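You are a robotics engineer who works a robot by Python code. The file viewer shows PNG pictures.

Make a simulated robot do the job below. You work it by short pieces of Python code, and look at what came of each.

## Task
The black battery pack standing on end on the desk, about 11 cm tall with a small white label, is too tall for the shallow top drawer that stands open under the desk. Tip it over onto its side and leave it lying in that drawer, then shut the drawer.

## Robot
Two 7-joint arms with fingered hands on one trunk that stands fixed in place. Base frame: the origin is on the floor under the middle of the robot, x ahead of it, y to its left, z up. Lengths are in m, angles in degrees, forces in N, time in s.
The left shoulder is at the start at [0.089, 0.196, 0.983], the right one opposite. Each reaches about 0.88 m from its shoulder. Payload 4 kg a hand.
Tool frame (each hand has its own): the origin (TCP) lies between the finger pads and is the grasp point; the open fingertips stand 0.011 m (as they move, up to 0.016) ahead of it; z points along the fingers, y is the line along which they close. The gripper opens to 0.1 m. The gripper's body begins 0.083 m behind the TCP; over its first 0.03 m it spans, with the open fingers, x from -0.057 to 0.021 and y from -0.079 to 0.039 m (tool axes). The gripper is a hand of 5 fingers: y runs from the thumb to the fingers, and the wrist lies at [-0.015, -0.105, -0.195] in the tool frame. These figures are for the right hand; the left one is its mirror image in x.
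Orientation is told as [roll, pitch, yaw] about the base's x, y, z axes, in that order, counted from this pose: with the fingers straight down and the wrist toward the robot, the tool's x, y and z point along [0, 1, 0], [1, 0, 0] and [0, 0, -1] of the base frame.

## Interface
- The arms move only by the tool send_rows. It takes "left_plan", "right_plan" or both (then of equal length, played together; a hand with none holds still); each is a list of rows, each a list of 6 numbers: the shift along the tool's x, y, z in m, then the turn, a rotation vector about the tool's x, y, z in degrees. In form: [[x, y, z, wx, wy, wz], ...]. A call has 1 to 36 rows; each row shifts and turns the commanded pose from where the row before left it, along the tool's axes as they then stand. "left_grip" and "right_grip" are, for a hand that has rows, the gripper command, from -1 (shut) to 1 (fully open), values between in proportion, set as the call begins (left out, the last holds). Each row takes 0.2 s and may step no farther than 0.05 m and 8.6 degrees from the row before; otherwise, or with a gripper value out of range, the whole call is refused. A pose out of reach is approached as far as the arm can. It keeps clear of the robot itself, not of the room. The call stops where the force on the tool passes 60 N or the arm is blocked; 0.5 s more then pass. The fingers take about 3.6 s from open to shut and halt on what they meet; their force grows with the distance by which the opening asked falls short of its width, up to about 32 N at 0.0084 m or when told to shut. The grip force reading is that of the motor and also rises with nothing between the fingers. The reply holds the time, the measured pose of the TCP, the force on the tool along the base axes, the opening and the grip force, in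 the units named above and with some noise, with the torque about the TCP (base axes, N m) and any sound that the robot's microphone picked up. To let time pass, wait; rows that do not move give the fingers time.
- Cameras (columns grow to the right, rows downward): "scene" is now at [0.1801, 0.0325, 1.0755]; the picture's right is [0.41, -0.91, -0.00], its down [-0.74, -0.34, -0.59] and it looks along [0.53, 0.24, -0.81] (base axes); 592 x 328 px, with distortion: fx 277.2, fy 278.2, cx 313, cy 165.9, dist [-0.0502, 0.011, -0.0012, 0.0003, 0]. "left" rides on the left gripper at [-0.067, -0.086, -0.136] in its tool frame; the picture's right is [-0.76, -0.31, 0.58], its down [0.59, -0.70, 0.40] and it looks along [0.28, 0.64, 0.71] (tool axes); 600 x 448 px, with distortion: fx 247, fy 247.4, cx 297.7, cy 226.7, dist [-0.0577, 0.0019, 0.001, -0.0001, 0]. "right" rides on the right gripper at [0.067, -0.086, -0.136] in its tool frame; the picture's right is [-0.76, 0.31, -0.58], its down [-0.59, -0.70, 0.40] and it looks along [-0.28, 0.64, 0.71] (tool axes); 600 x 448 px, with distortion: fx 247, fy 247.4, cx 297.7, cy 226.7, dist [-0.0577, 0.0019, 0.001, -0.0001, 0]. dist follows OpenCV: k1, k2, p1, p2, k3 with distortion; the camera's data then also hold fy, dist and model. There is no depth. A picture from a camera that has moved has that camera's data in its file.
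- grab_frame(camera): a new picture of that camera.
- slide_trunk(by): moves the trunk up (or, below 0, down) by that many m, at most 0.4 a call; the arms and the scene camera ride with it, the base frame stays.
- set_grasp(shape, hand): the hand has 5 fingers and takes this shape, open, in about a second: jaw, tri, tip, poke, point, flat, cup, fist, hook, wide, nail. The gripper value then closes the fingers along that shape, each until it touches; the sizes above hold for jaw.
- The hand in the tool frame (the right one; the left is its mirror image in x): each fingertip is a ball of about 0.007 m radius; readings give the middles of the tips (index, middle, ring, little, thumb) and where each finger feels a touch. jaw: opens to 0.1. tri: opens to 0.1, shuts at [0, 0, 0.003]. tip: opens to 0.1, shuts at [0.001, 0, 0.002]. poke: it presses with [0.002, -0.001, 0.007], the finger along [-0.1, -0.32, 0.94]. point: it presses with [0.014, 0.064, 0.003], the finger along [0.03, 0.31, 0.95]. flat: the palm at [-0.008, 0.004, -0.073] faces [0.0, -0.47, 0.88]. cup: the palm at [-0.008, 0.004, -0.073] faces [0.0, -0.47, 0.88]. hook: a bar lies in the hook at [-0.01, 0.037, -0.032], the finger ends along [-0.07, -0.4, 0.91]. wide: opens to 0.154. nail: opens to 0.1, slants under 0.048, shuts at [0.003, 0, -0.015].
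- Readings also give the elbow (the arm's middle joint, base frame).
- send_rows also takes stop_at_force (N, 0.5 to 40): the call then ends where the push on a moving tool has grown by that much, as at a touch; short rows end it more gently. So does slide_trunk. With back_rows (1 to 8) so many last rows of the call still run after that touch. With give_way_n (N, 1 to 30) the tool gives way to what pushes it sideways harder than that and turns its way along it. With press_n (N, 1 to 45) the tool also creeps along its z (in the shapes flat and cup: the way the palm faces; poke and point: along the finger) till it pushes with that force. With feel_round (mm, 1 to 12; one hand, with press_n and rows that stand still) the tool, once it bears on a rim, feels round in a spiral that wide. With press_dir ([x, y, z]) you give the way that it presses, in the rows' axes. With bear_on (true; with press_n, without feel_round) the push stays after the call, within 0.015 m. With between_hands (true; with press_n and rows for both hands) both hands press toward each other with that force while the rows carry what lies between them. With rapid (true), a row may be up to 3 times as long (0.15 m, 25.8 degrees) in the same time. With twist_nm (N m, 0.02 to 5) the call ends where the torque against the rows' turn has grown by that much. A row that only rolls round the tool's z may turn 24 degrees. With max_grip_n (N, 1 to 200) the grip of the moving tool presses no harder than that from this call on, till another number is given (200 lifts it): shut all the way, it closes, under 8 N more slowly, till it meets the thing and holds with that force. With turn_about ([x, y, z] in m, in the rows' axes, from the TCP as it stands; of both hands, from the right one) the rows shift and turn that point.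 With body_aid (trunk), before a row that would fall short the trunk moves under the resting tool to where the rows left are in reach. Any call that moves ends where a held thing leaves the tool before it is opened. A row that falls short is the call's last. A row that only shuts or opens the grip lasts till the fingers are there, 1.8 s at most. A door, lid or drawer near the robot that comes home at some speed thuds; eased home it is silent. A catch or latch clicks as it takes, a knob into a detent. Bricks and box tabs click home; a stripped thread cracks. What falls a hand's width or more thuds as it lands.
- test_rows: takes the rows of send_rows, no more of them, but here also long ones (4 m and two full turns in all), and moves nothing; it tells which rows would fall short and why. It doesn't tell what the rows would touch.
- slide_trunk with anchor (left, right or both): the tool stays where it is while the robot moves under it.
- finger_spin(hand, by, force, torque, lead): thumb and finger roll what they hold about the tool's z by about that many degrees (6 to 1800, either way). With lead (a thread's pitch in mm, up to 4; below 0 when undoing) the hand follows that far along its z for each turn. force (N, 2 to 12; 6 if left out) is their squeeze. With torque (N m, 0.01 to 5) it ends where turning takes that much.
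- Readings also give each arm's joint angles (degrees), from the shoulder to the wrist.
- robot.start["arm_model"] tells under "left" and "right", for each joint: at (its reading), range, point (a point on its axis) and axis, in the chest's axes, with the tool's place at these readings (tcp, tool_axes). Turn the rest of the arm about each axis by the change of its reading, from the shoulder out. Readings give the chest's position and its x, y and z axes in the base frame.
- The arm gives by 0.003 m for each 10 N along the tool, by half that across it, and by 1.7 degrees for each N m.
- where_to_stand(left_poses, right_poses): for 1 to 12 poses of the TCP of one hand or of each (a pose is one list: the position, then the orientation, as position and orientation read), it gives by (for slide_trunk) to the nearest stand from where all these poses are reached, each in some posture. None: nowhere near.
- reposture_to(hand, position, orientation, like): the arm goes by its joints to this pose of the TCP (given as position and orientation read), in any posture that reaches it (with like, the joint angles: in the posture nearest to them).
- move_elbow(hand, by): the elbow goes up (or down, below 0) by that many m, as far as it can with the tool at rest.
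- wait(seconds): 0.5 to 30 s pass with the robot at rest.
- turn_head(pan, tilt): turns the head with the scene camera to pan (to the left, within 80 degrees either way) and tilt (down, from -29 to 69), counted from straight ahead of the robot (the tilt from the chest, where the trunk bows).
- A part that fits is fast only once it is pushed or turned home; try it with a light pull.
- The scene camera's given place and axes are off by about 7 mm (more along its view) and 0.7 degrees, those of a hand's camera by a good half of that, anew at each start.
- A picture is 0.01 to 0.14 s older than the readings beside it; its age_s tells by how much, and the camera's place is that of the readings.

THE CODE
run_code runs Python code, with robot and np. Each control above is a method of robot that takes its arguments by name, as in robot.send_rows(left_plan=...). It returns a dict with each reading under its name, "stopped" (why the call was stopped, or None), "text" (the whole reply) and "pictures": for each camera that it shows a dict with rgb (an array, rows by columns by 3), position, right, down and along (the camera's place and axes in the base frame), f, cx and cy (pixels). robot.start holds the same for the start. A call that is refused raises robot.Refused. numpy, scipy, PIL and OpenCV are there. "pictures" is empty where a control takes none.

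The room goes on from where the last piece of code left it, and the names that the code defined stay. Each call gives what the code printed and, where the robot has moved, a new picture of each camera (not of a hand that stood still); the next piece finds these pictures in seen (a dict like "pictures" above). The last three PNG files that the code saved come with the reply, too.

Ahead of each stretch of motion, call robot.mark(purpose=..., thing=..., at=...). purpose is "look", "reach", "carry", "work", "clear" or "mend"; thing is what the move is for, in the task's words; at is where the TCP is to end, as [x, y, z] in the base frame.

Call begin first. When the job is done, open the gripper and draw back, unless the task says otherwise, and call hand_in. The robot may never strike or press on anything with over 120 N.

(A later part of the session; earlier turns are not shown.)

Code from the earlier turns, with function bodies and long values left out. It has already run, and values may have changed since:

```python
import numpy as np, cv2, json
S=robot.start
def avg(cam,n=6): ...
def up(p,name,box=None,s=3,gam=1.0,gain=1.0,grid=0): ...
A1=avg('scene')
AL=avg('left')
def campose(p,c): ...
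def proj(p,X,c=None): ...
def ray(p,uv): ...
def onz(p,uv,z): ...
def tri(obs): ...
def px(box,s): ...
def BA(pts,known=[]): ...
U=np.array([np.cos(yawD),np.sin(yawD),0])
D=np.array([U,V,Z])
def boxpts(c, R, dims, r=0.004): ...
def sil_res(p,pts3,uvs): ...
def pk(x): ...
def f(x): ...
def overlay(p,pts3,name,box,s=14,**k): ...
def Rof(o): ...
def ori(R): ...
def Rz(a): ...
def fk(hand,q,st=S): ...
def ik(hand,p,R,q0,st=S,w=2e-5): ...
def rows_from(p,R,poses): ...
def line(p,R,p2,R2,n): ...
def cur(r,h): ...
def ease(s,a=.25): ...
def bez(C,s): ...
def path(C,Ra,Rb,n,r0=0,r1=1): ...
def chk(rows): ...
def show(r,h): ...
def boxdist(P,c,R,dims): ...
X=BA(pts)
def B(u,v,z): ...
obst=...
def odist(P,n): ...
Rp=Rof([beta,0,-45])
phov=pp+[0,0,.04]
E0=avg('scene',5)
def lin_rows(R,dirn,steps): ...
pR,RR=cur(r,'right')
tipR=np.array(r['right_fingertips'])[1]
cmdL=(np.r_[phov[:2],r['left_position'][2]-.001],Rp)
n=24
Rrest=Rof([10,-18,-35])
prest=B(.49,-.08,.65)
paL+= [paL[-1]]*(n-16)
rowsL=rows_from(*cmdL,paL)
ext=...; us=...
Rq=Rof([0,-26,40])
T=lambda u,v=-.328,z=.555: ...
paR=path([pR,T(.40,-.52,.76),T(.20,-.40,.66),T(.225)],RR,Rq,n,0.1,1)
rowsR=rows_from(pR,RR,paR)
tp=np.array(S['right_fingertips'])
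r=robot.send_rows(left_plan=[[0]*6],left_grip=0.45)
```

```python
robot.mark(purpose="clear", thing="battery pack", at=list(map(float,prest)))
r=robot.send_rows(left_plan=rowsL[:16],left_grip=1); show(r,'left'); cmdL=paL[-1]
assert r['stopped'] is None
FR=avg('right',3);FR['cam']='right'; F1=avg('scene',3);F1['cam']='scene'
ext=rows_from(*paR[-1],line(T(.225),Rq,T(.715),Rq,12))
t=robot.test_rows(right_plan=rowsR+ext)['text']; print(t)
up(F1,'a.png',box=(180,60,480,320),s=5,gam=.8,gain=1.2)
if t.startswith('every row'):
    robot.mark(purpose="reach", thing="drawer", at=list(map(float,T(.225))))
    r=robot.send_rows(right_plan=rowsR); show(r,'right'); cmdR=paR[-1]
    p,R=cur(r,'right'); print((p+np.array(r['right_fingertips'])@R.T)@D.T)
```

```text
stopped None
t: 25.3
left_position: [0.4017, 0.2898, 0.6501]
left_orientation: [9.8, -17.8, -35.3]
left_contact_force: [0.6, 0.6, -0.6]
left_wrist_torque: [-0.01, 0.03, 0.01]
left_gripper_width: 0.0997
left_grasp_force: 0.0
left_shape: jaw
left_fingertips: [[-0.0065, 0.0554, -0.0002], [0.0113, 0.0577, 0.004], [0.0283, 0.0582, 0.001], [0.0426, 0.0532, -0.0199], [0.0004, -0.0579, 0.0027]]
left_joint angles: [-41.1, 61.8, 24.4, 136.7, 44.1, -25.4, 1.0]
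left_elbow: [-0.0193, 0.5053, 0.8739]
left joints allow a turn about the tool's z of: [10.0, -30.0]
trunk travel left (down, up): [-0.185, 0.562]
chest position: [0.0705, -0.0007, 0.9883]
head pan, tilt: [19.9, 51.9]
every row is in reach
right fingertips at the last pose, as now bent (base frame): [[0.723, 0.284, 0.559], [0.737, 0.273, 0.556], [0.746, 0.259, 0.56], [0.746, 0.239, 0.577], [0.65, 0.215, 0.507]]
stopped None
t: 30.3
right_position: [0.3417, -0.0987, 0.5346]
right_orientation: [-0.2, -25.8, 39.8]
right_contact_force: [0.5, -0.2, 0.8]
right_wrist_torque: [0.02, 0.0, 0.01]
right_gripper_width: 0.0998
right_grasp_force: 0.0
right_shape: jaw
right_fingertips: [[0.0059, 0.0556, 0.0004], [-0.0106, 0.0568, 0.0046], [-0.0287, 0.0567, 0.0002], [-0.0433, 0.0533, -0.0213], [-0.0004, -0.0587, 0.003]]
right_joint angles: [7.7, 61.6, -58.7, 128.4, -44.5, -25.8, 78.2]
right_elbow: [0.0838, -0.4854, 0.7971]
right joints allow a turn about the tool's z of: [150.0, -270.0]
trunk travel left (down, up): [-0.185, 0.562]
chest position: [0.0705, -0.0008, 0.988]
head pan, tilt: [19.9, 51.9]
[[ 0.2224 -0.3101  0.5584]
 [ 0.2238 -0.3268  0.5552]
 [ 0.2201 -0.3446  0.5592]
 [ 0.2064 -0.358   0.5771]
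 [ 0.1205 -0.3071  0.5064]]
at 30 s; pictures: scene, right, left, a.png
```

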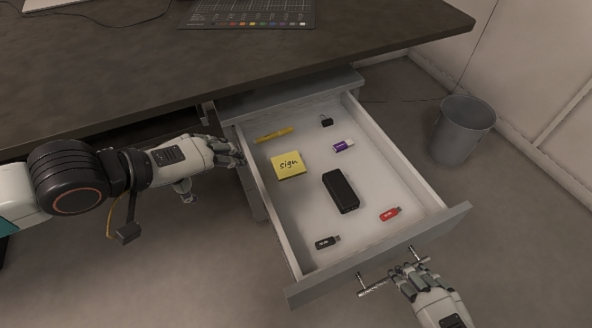

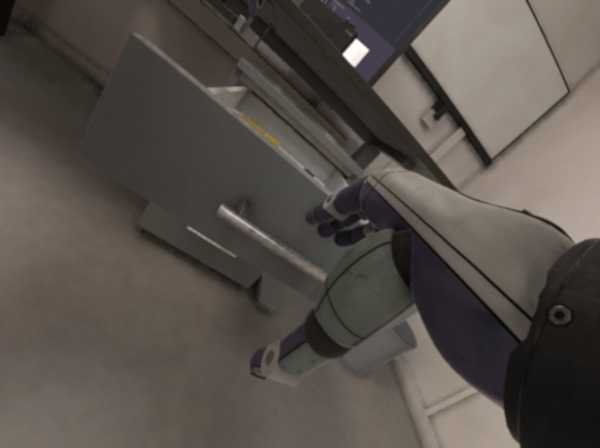

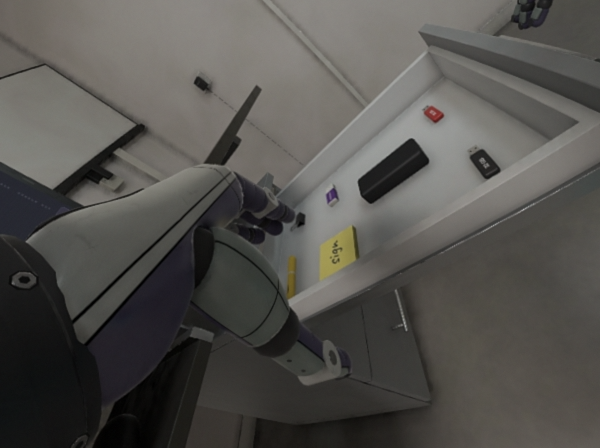

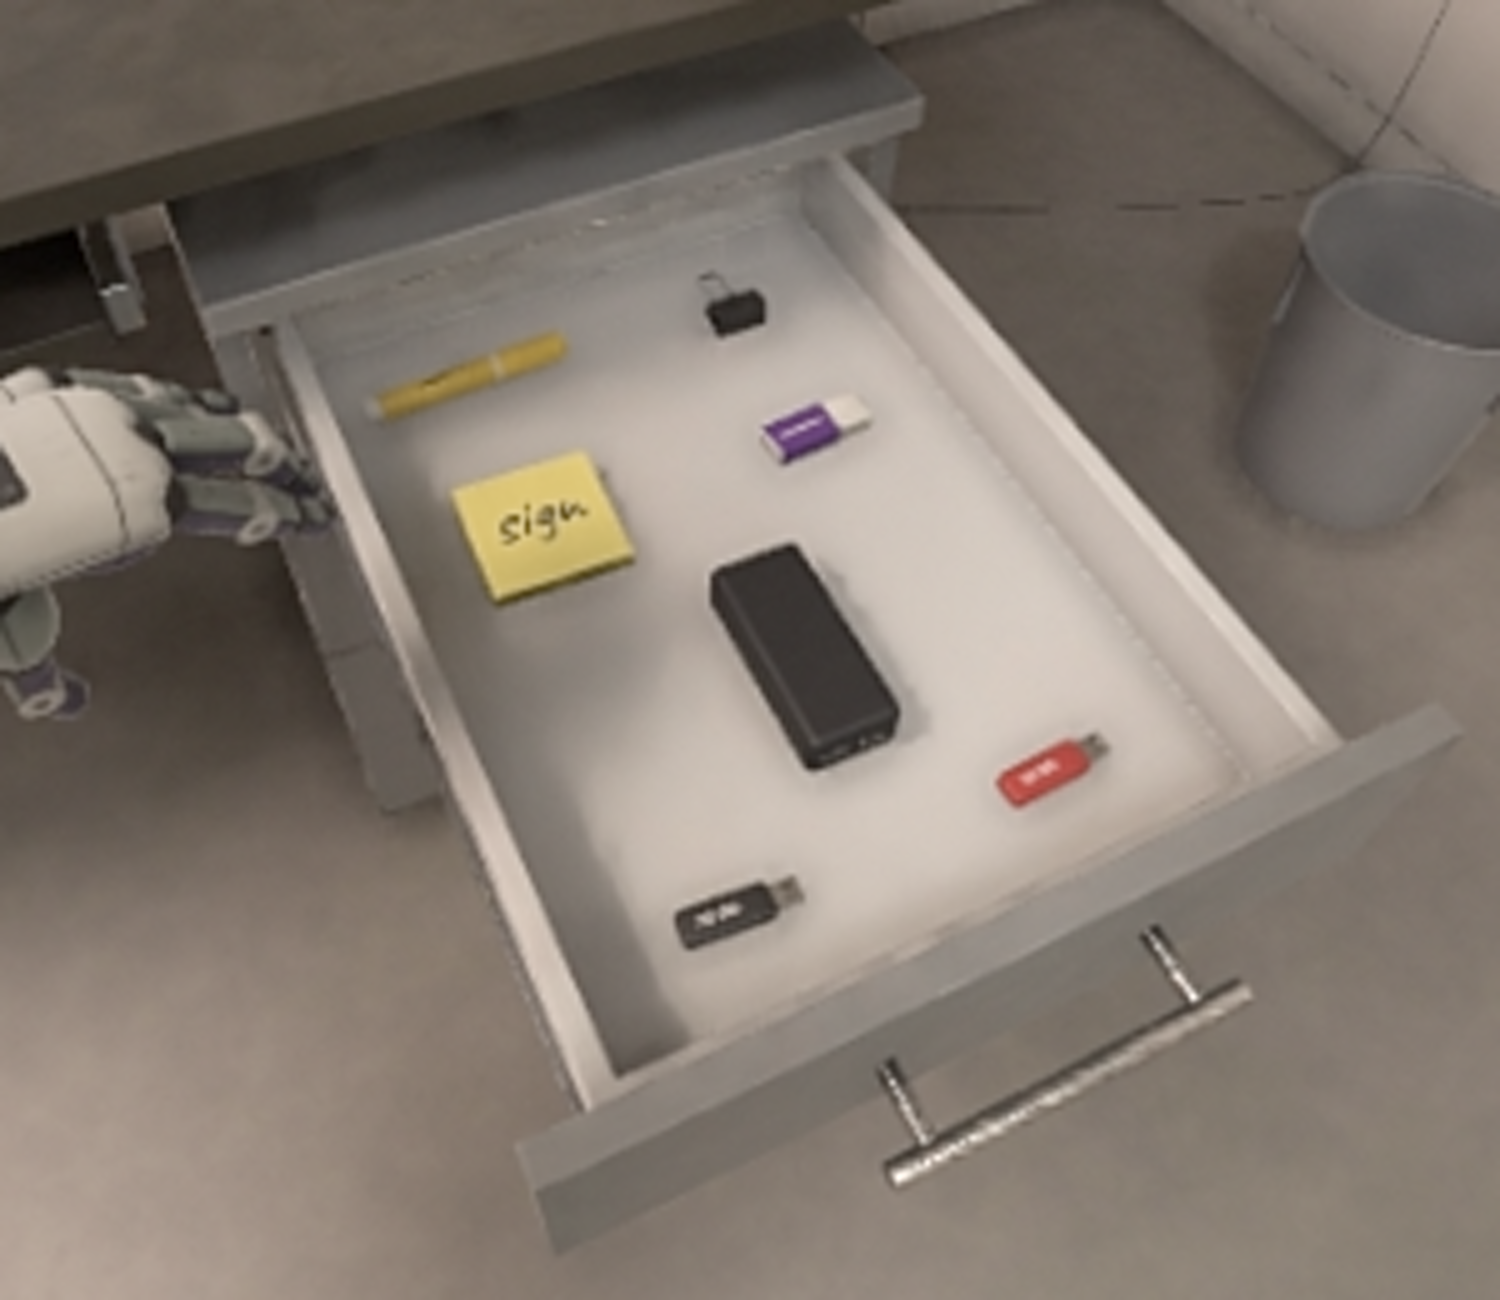

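```python
robot.mark(purpose="work", thing="drawer", at=list(map(float,T(.697,z=.55))))
pa4=[(T(.225+.005*i,z=.555-.005*min(i/3,1)),Rq) for i in range(1,11)]
r=robot.send_rows(right_plan=rows_from(*cmdR,pa4),stop_at_force=22); show(r,'right'); cmdR=pa4[-1]
p,R=cur(r,'right'); print((p+np.array(r['right_fingertips'])@R.T)@D.T)
```

```text
stopped None
t: 32.8
right_position: [0.3752, -0.064, 0.5281]
right_orientation: [-0.1, -25.8, 39.6]
right_contact_force: [-2.1, -1.4, -0.7]
right_wrist_torque: [0.02, -0.03, -0.04]
right_gripper_width: 0.0997
right_grasp_force: 0.2
right_shape: jaw
right_fingertips: [[0.0059, 0.0556, 0.0004], [-0.0106, 0.0557, 0.0039], [-0.0287, 0.0567, 0.0002], [-0.0433, 0.0533, -0.0213], [-0.0004, -0.0587, 0.003]]
right_touch: [[0.0097, 0.0616, 0.0035], [-0.0073, 0.0612, 0.0109], -, -, -]
right_joint angles: [17.5, 54.8, -64.1, 124.8, -33.3, -28.7, 69.0]
right_elbow: [0.118, -0.4605, 0.764]
right joints allow a turn about the tool's z of: [130.0, -90.0]
trunk travel left (down, up): [-0.185, 0.562]
chest position: [0.0705, -0.0009, 0.9879]
head pan, tilt: [19.9, 51.9]
[[ 0.2706 -0.3094  0.5519]
 [ 0.2707 -0.326   0.5488]
 [ 0.2682 -0.3439  0.5526]
 [ 0.2545 -0.3573  0.5705]
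 [ 0.1687 -0.3061  0.4999]]
at 33 s; pictures: scene, right
```

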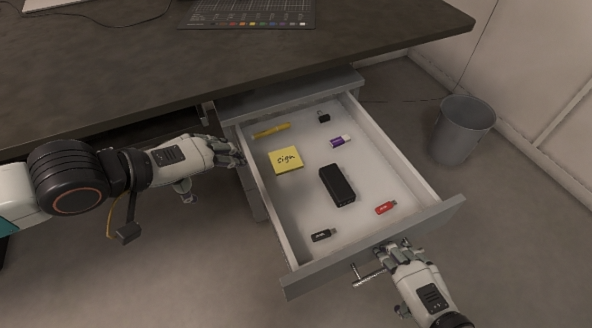

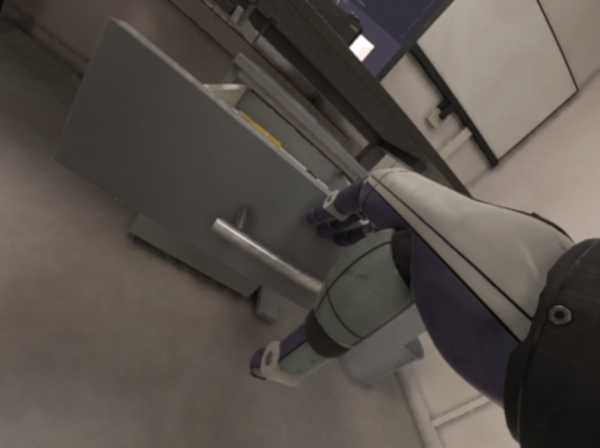

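```python
pa5=path([cmdR[0],T(.668,z=.55)],Rq,Rq,32); rows=rows_from(*cmdR,pa5); chk(rows)
t=robot.test_rows(right_plan=rows+lin_rows(Rq,U,[.011]*4))['text']; print(t)
if t.startswith('every row'):
    robot.mark(purpose="work", thing="drawer", at=list(map(float,T(.697,z=.55))))
    r=robot.send_rows(right_plan=rows); show(r,'right'); cmdR=pa5[-1]
    p,R=cur(r,'right'); print((p+np.array(r['right_fingertips'])@R.T)@D.T)
    GL=avg('left',2);GL['cam']='left'; up(GL,'a.png',s=2,gam=.7,gain=1.2)
```

```text
n 32 max step 0.016375000000000077 max turn 0.0
every row is in reach
right fingertips at the last pose, as now bent (base frame): [[0.722, 0.281, 0.553], [0.735, 0.269, 0.55], [0.745, 0.256, 0.554], [0.745, 0.236, 0.571], [0.648, 0.212, 0.501]]
stopped None
t: 39.7
right_position: [0.6573, 0.2121, 0.5298]
right_orientation: [-0.1, -26.0, 39.6]
right_contact_force: [-2.6, -4.1, 0.5]
right_wrist_torque: [0.12, -0.09, -0.08]
right_gripper_width: 0.0997
right_grasp_force: 0.0
right_shape: jaw
right_fingertips: [[0.0059, 0.0556, 0.0004], [-0.011, 0.0567, 0.0038], [-0.0287, 0.0567, 0.0002], [-0.0433, 0.0533, -0.0213], [-0.0004, -0.0587, 0.003]]
right_touch: [-, [-0.0074, 0.0624, 0.0094], -, -, -]
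right_joint angles: [61.2, -1.8, -78.6, 54.5, -2.6, -20.9, 57.2]
right_elbow: [0.3502, -0.151, 0.7564]
right joints allow a turn about the tool's z of: [60.0, -50.0]
trunk travel left (down, up): [-0.185, 0.562]
chest position: [0.0705, -0.0007, 0.9884]
head pan, tilt: [19.9, 51.9]
[[ 0.6652 -0.3137  0.5538]
 [ 0.6661 -0.3307  0.5513]
 [ 0.6629 -0.3482  0.5545]
 [ 0.6491 -0.3615  0.5724]
 [ 0.5635 -0.3104  0.5014]]
at 40 s; pictures: scene, right, a.png
```

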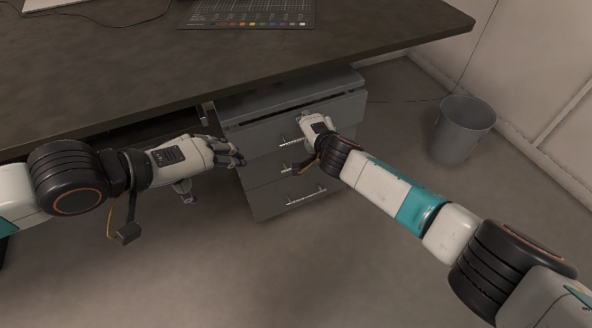

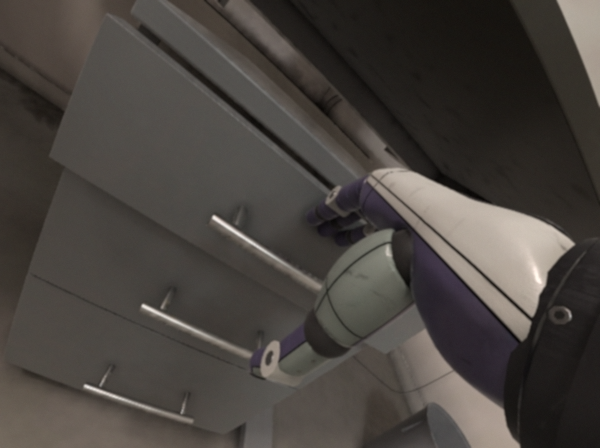

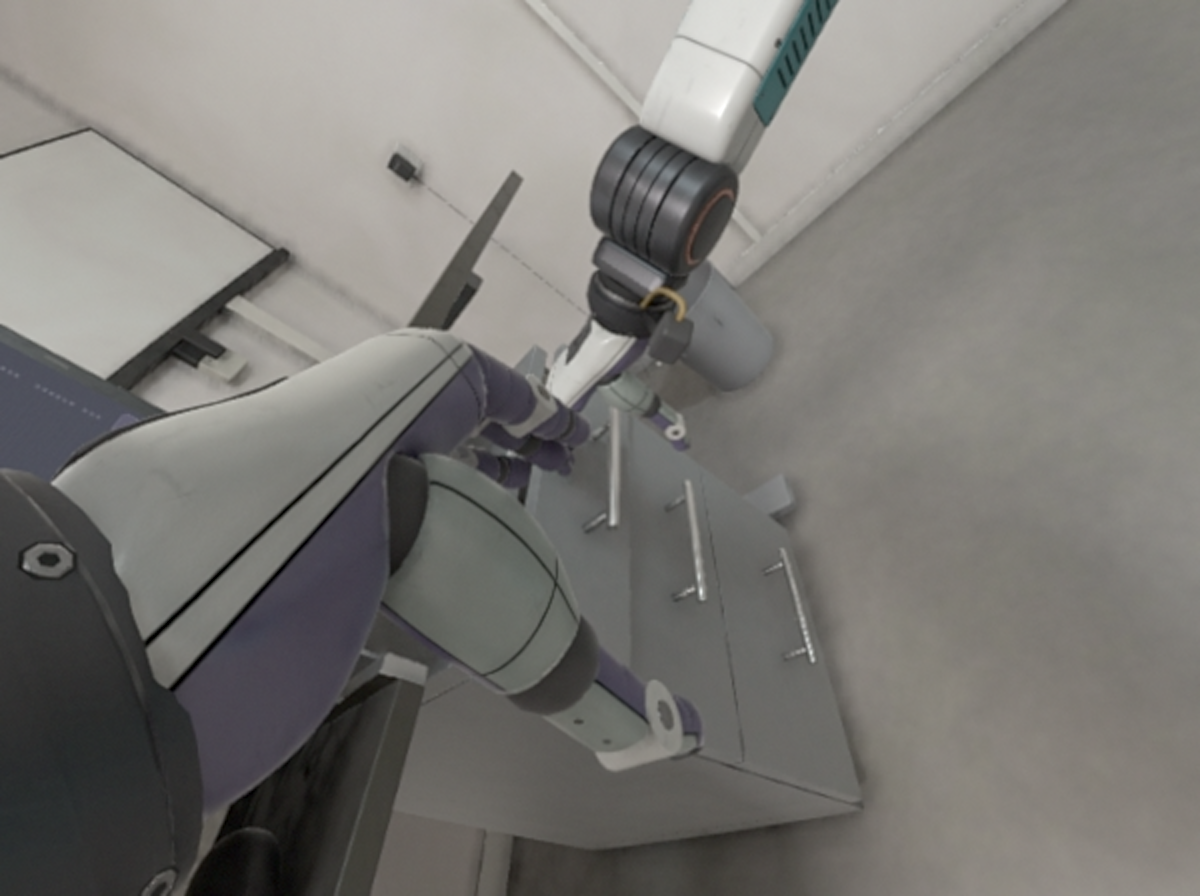

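```python
robot.mark(purpose="work", thing="drawer", at=list(map(float,T(.697,z=.55))))
r=robot.send_rows(right_plan=lin_rows(Rq,U,[.004]*5+[.003]*2+[.002]*9),stop_at_force=10); show(r,'right')
p,R=cur(r,'right'); print((p+np.array(r['right_fingertips'])@R.T)@D.T)
HR=avg('right',3);HR['cam']='right'; up(HR,'a.png',box=(0,0,400,330),s=4,gam=.7,gain=1.4)
```

```text
stopped stopped in row 11 (right hand): the force on the tool changed by as much as was asked; the commanded pose now lies on the row's line, as far along as the tool got
t: 42.4
right_position: [0.6774, 0.2324, 0.5283]
right_orientation: [-0.1, -26.4, 39.6]
right_contact_force: [-6.3, -5.4, -0.4]
right_wrist_torque: [0.16, -0.12, 0.02]
right_gripper_width: 0.0991
right_grasp_force: 0.0
right_shape: jaw
right_fingertips: [[0.0062, 0.0532, -0.0002], [-0.0112, 0.0547, 0.0045], [-0.0268, 0.0578, -0.0007], [-0.0433, 0.0533, -0.0213], [-0.0004, -0.0587, 0.003]]
right_touch: [[0.0094, 0.0609, 0.0054], [-0.0073, 0.0597, 0.0109], -, -, -]
right_joint angles: [64.2, -8.4, -80.5, 41.9, -3.6, -15.1, 61.0]
right_elbow: [0.3544, -0.1137, 0.7775]
right joints allow a turn about the tool's z of: [40.0, -30.0]
trunk travel left (down, up): [-0.185, 0.562]
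chest position: [0.0702, -0.0009, 0.9884]
head pan, tilt: [19.9, 51.9]
heard: click
stopped in row 11 (right hand): the force on the tool changed by as much as was asked; the commanded pose now lies on the row's line, as far along as the tool got
[[ 0.6913 -0.313   0.5521]
 [ 0.693  -0.3306  0.5486]
 [ 0.692  -0.3462  0.5547]
 [ 0.6773 -0.3613  0.5711]
 [ 0.5923 -0.3102  0.4995]]
at 42 s; pictures: scene, right, a.png
```

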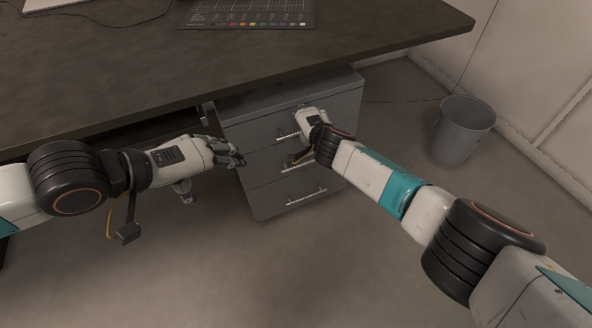

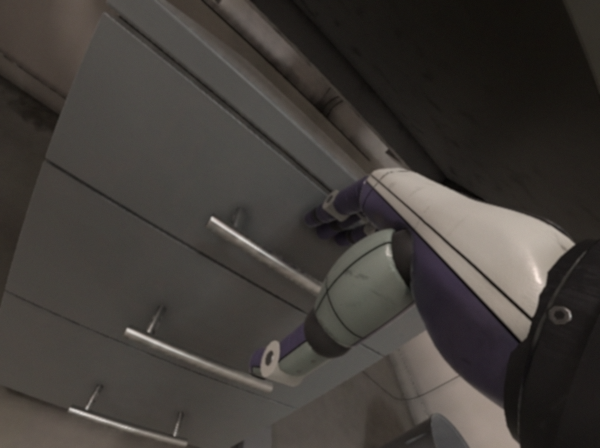

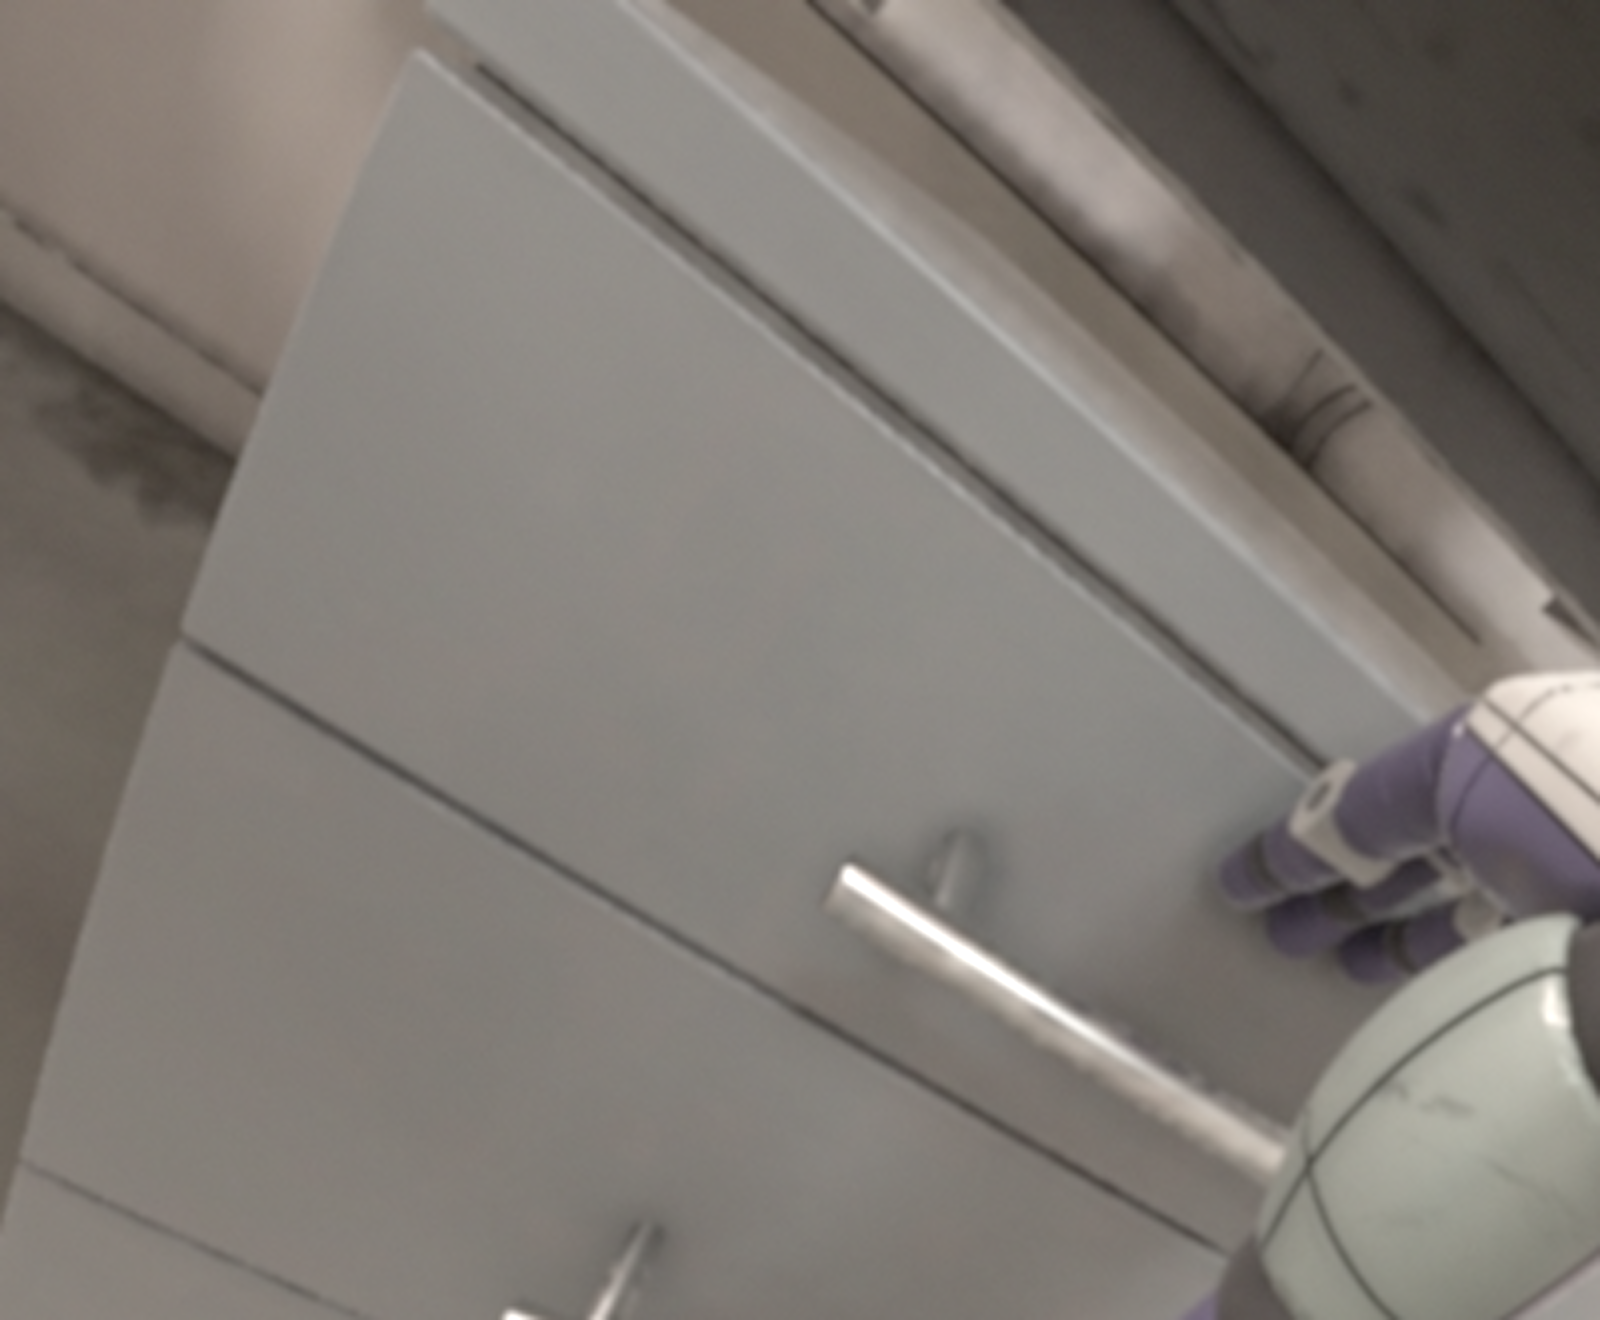

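```python
cmdR=(T(.696,z=.55),Rq); pend=T(.51,v=-.36,z=.61)
robot.mark(purpose="clear", thing="drawer", at=list(map(float,pend)))
pa6=path([cmdR[0],T(.60,z=.555),pend],Rq,Rq,10); rows=rows_from(*cmdR,pa6); chk(rows)
r=robot.send_rows(right_plan=rows); show(r,'both')
I1=avg('scene',5);I1['cam']='scene'; IR=avg('right',4);IR['cam']='right'; IL=avg('left',4);IL['cam']='left'
up(I1,'a.png',box=(190,50,400,240),s=6,gam=.7,gain=1.4); up(IR,'b.png',s=2,gam=.7,gain=1.4); up(IL,'c.png',box=(240,160,460,430),s=5,gam=.7,gain=1.4)
```

```text
n 10 max step 0.026771636066906537 max turn 0.0
stopped None
t: 44.7
left_position: [0.402, 0.2906, 0.6499]
left_orientation: [9.8, -17.8, -35.3]
left_contact_force: [0.4, -0.3, 0.1]
left_wrist_torque: [0.01, 0.01, 0.01]
left_gripper_width: 0.0997
left_grasp_force: 0.1
left_shape: jaw
left_fingertips: [[-0.0065, 0.0554, -0.0002], [0.0113, 0.0577, 0.004], [0.0283, 0.0582, 0.001], [0.0426, 0.0532, -0.0199], [0.0004, -0.0579, 0.0027]]
left_joint angles: [-41.3, 61.9, 24.5, 136.6, 44.2, -25.3, 0.9]
left_elbow: [-0.0208, 0.5062, 0.8746]
right_position: [0.567, 0.0806, 0.5899]
right_orientation: [0.1, -26.0, 40.0]
right_contact_force: [0.0, 0.6, -0.2]
right_wrist_torque: [0.04, 0.02, 0.03]
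right_gripper_width: 0.0995
right_grasp_force: 0.0
right_shape: jaw
right_fingertips: [[0.0061, 0.056, 0.0], [-0.0108, 0.0582, 0.0025], [-0.0269, 0.057, -0.0001], [-0.0433, 0.0533, -0.0213], [-0.0004, -0.0587, 0.003]]
right_joint angles: [58.8, 29.1, -80.4, 102.0, -0.5, -37.1, 59.2]
right_elbow: [0.3182, -0.337, 0.767]
right joints allow a turn about the tool's z of: [140.0, -310.0]
trunk travel left (down, up): [-0.185, 0.562]
chest position: [0.0704, -0.0008, 0.9884]
head pan, tilt: [19.9, 51.9]
at 45 s; pictures: scene, right, a.png, b.png, c.png
```

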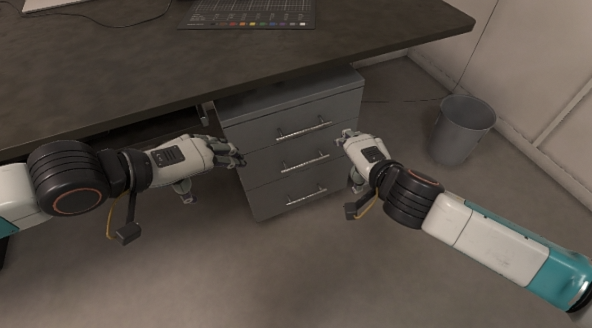

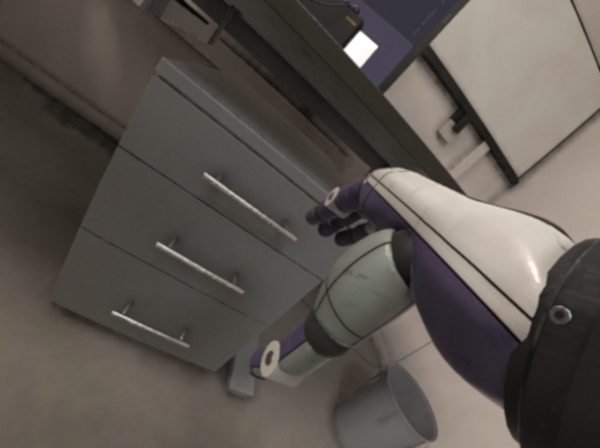

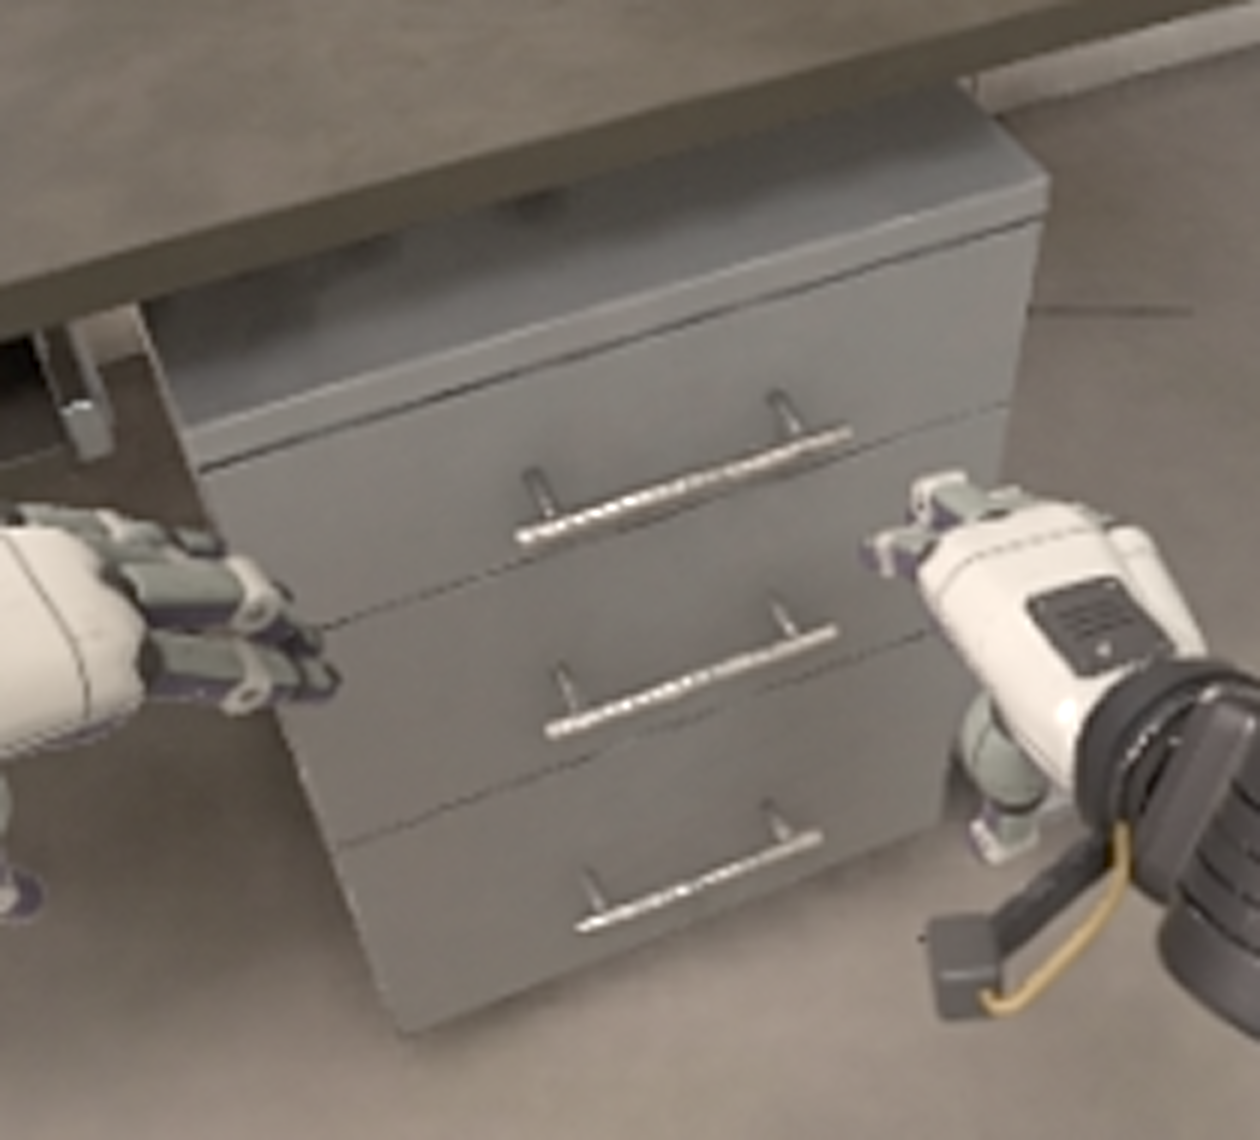

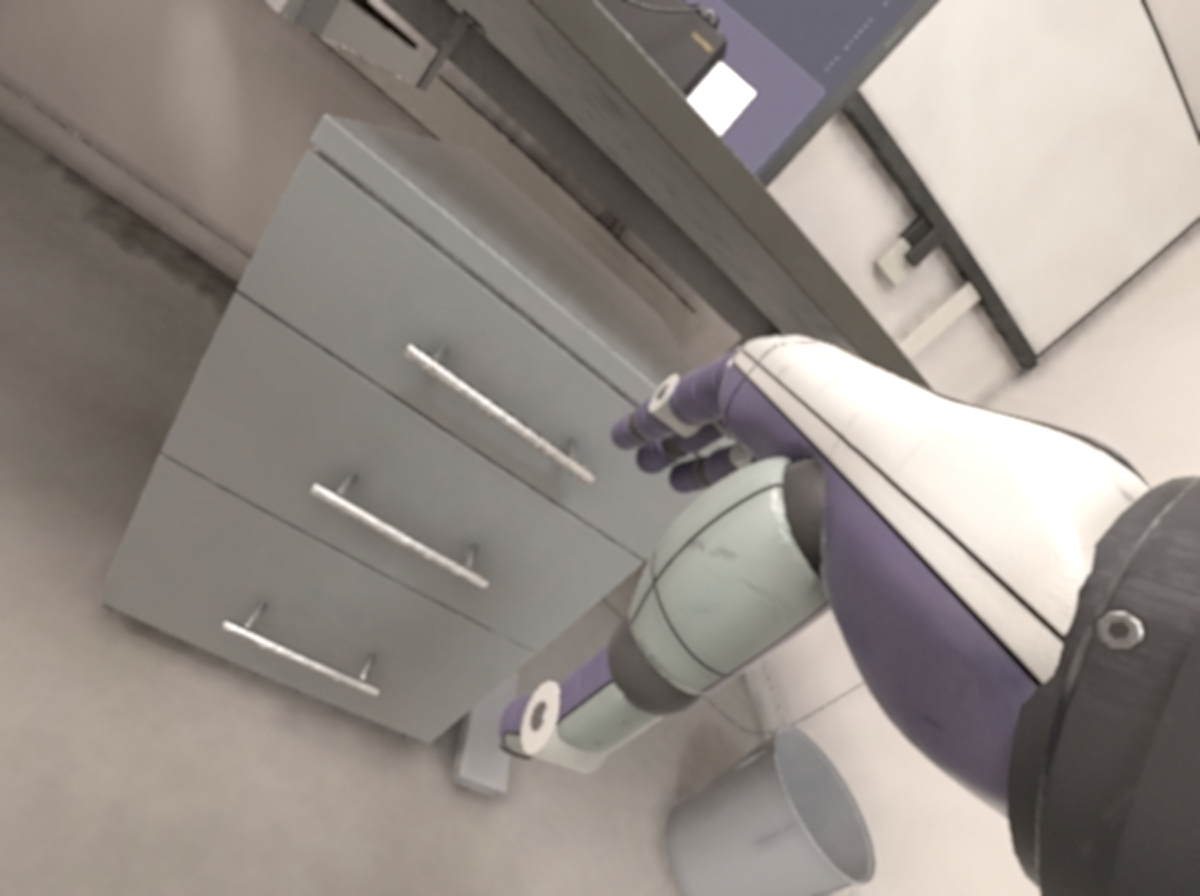

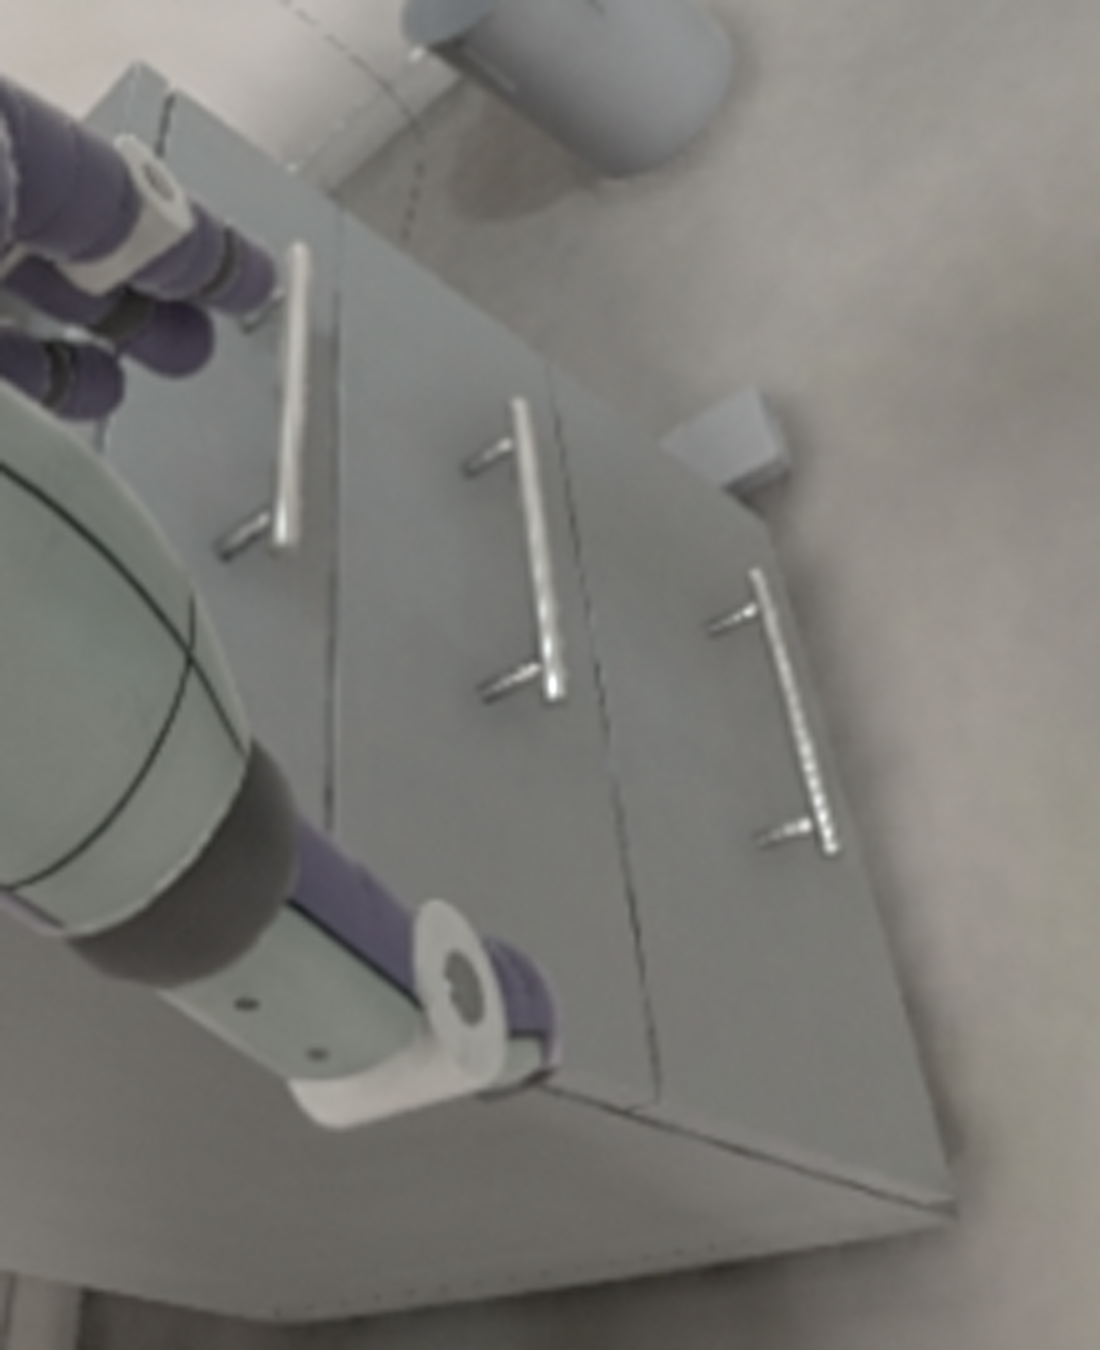

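Request:
hand_in()

```text
Handed in.
```

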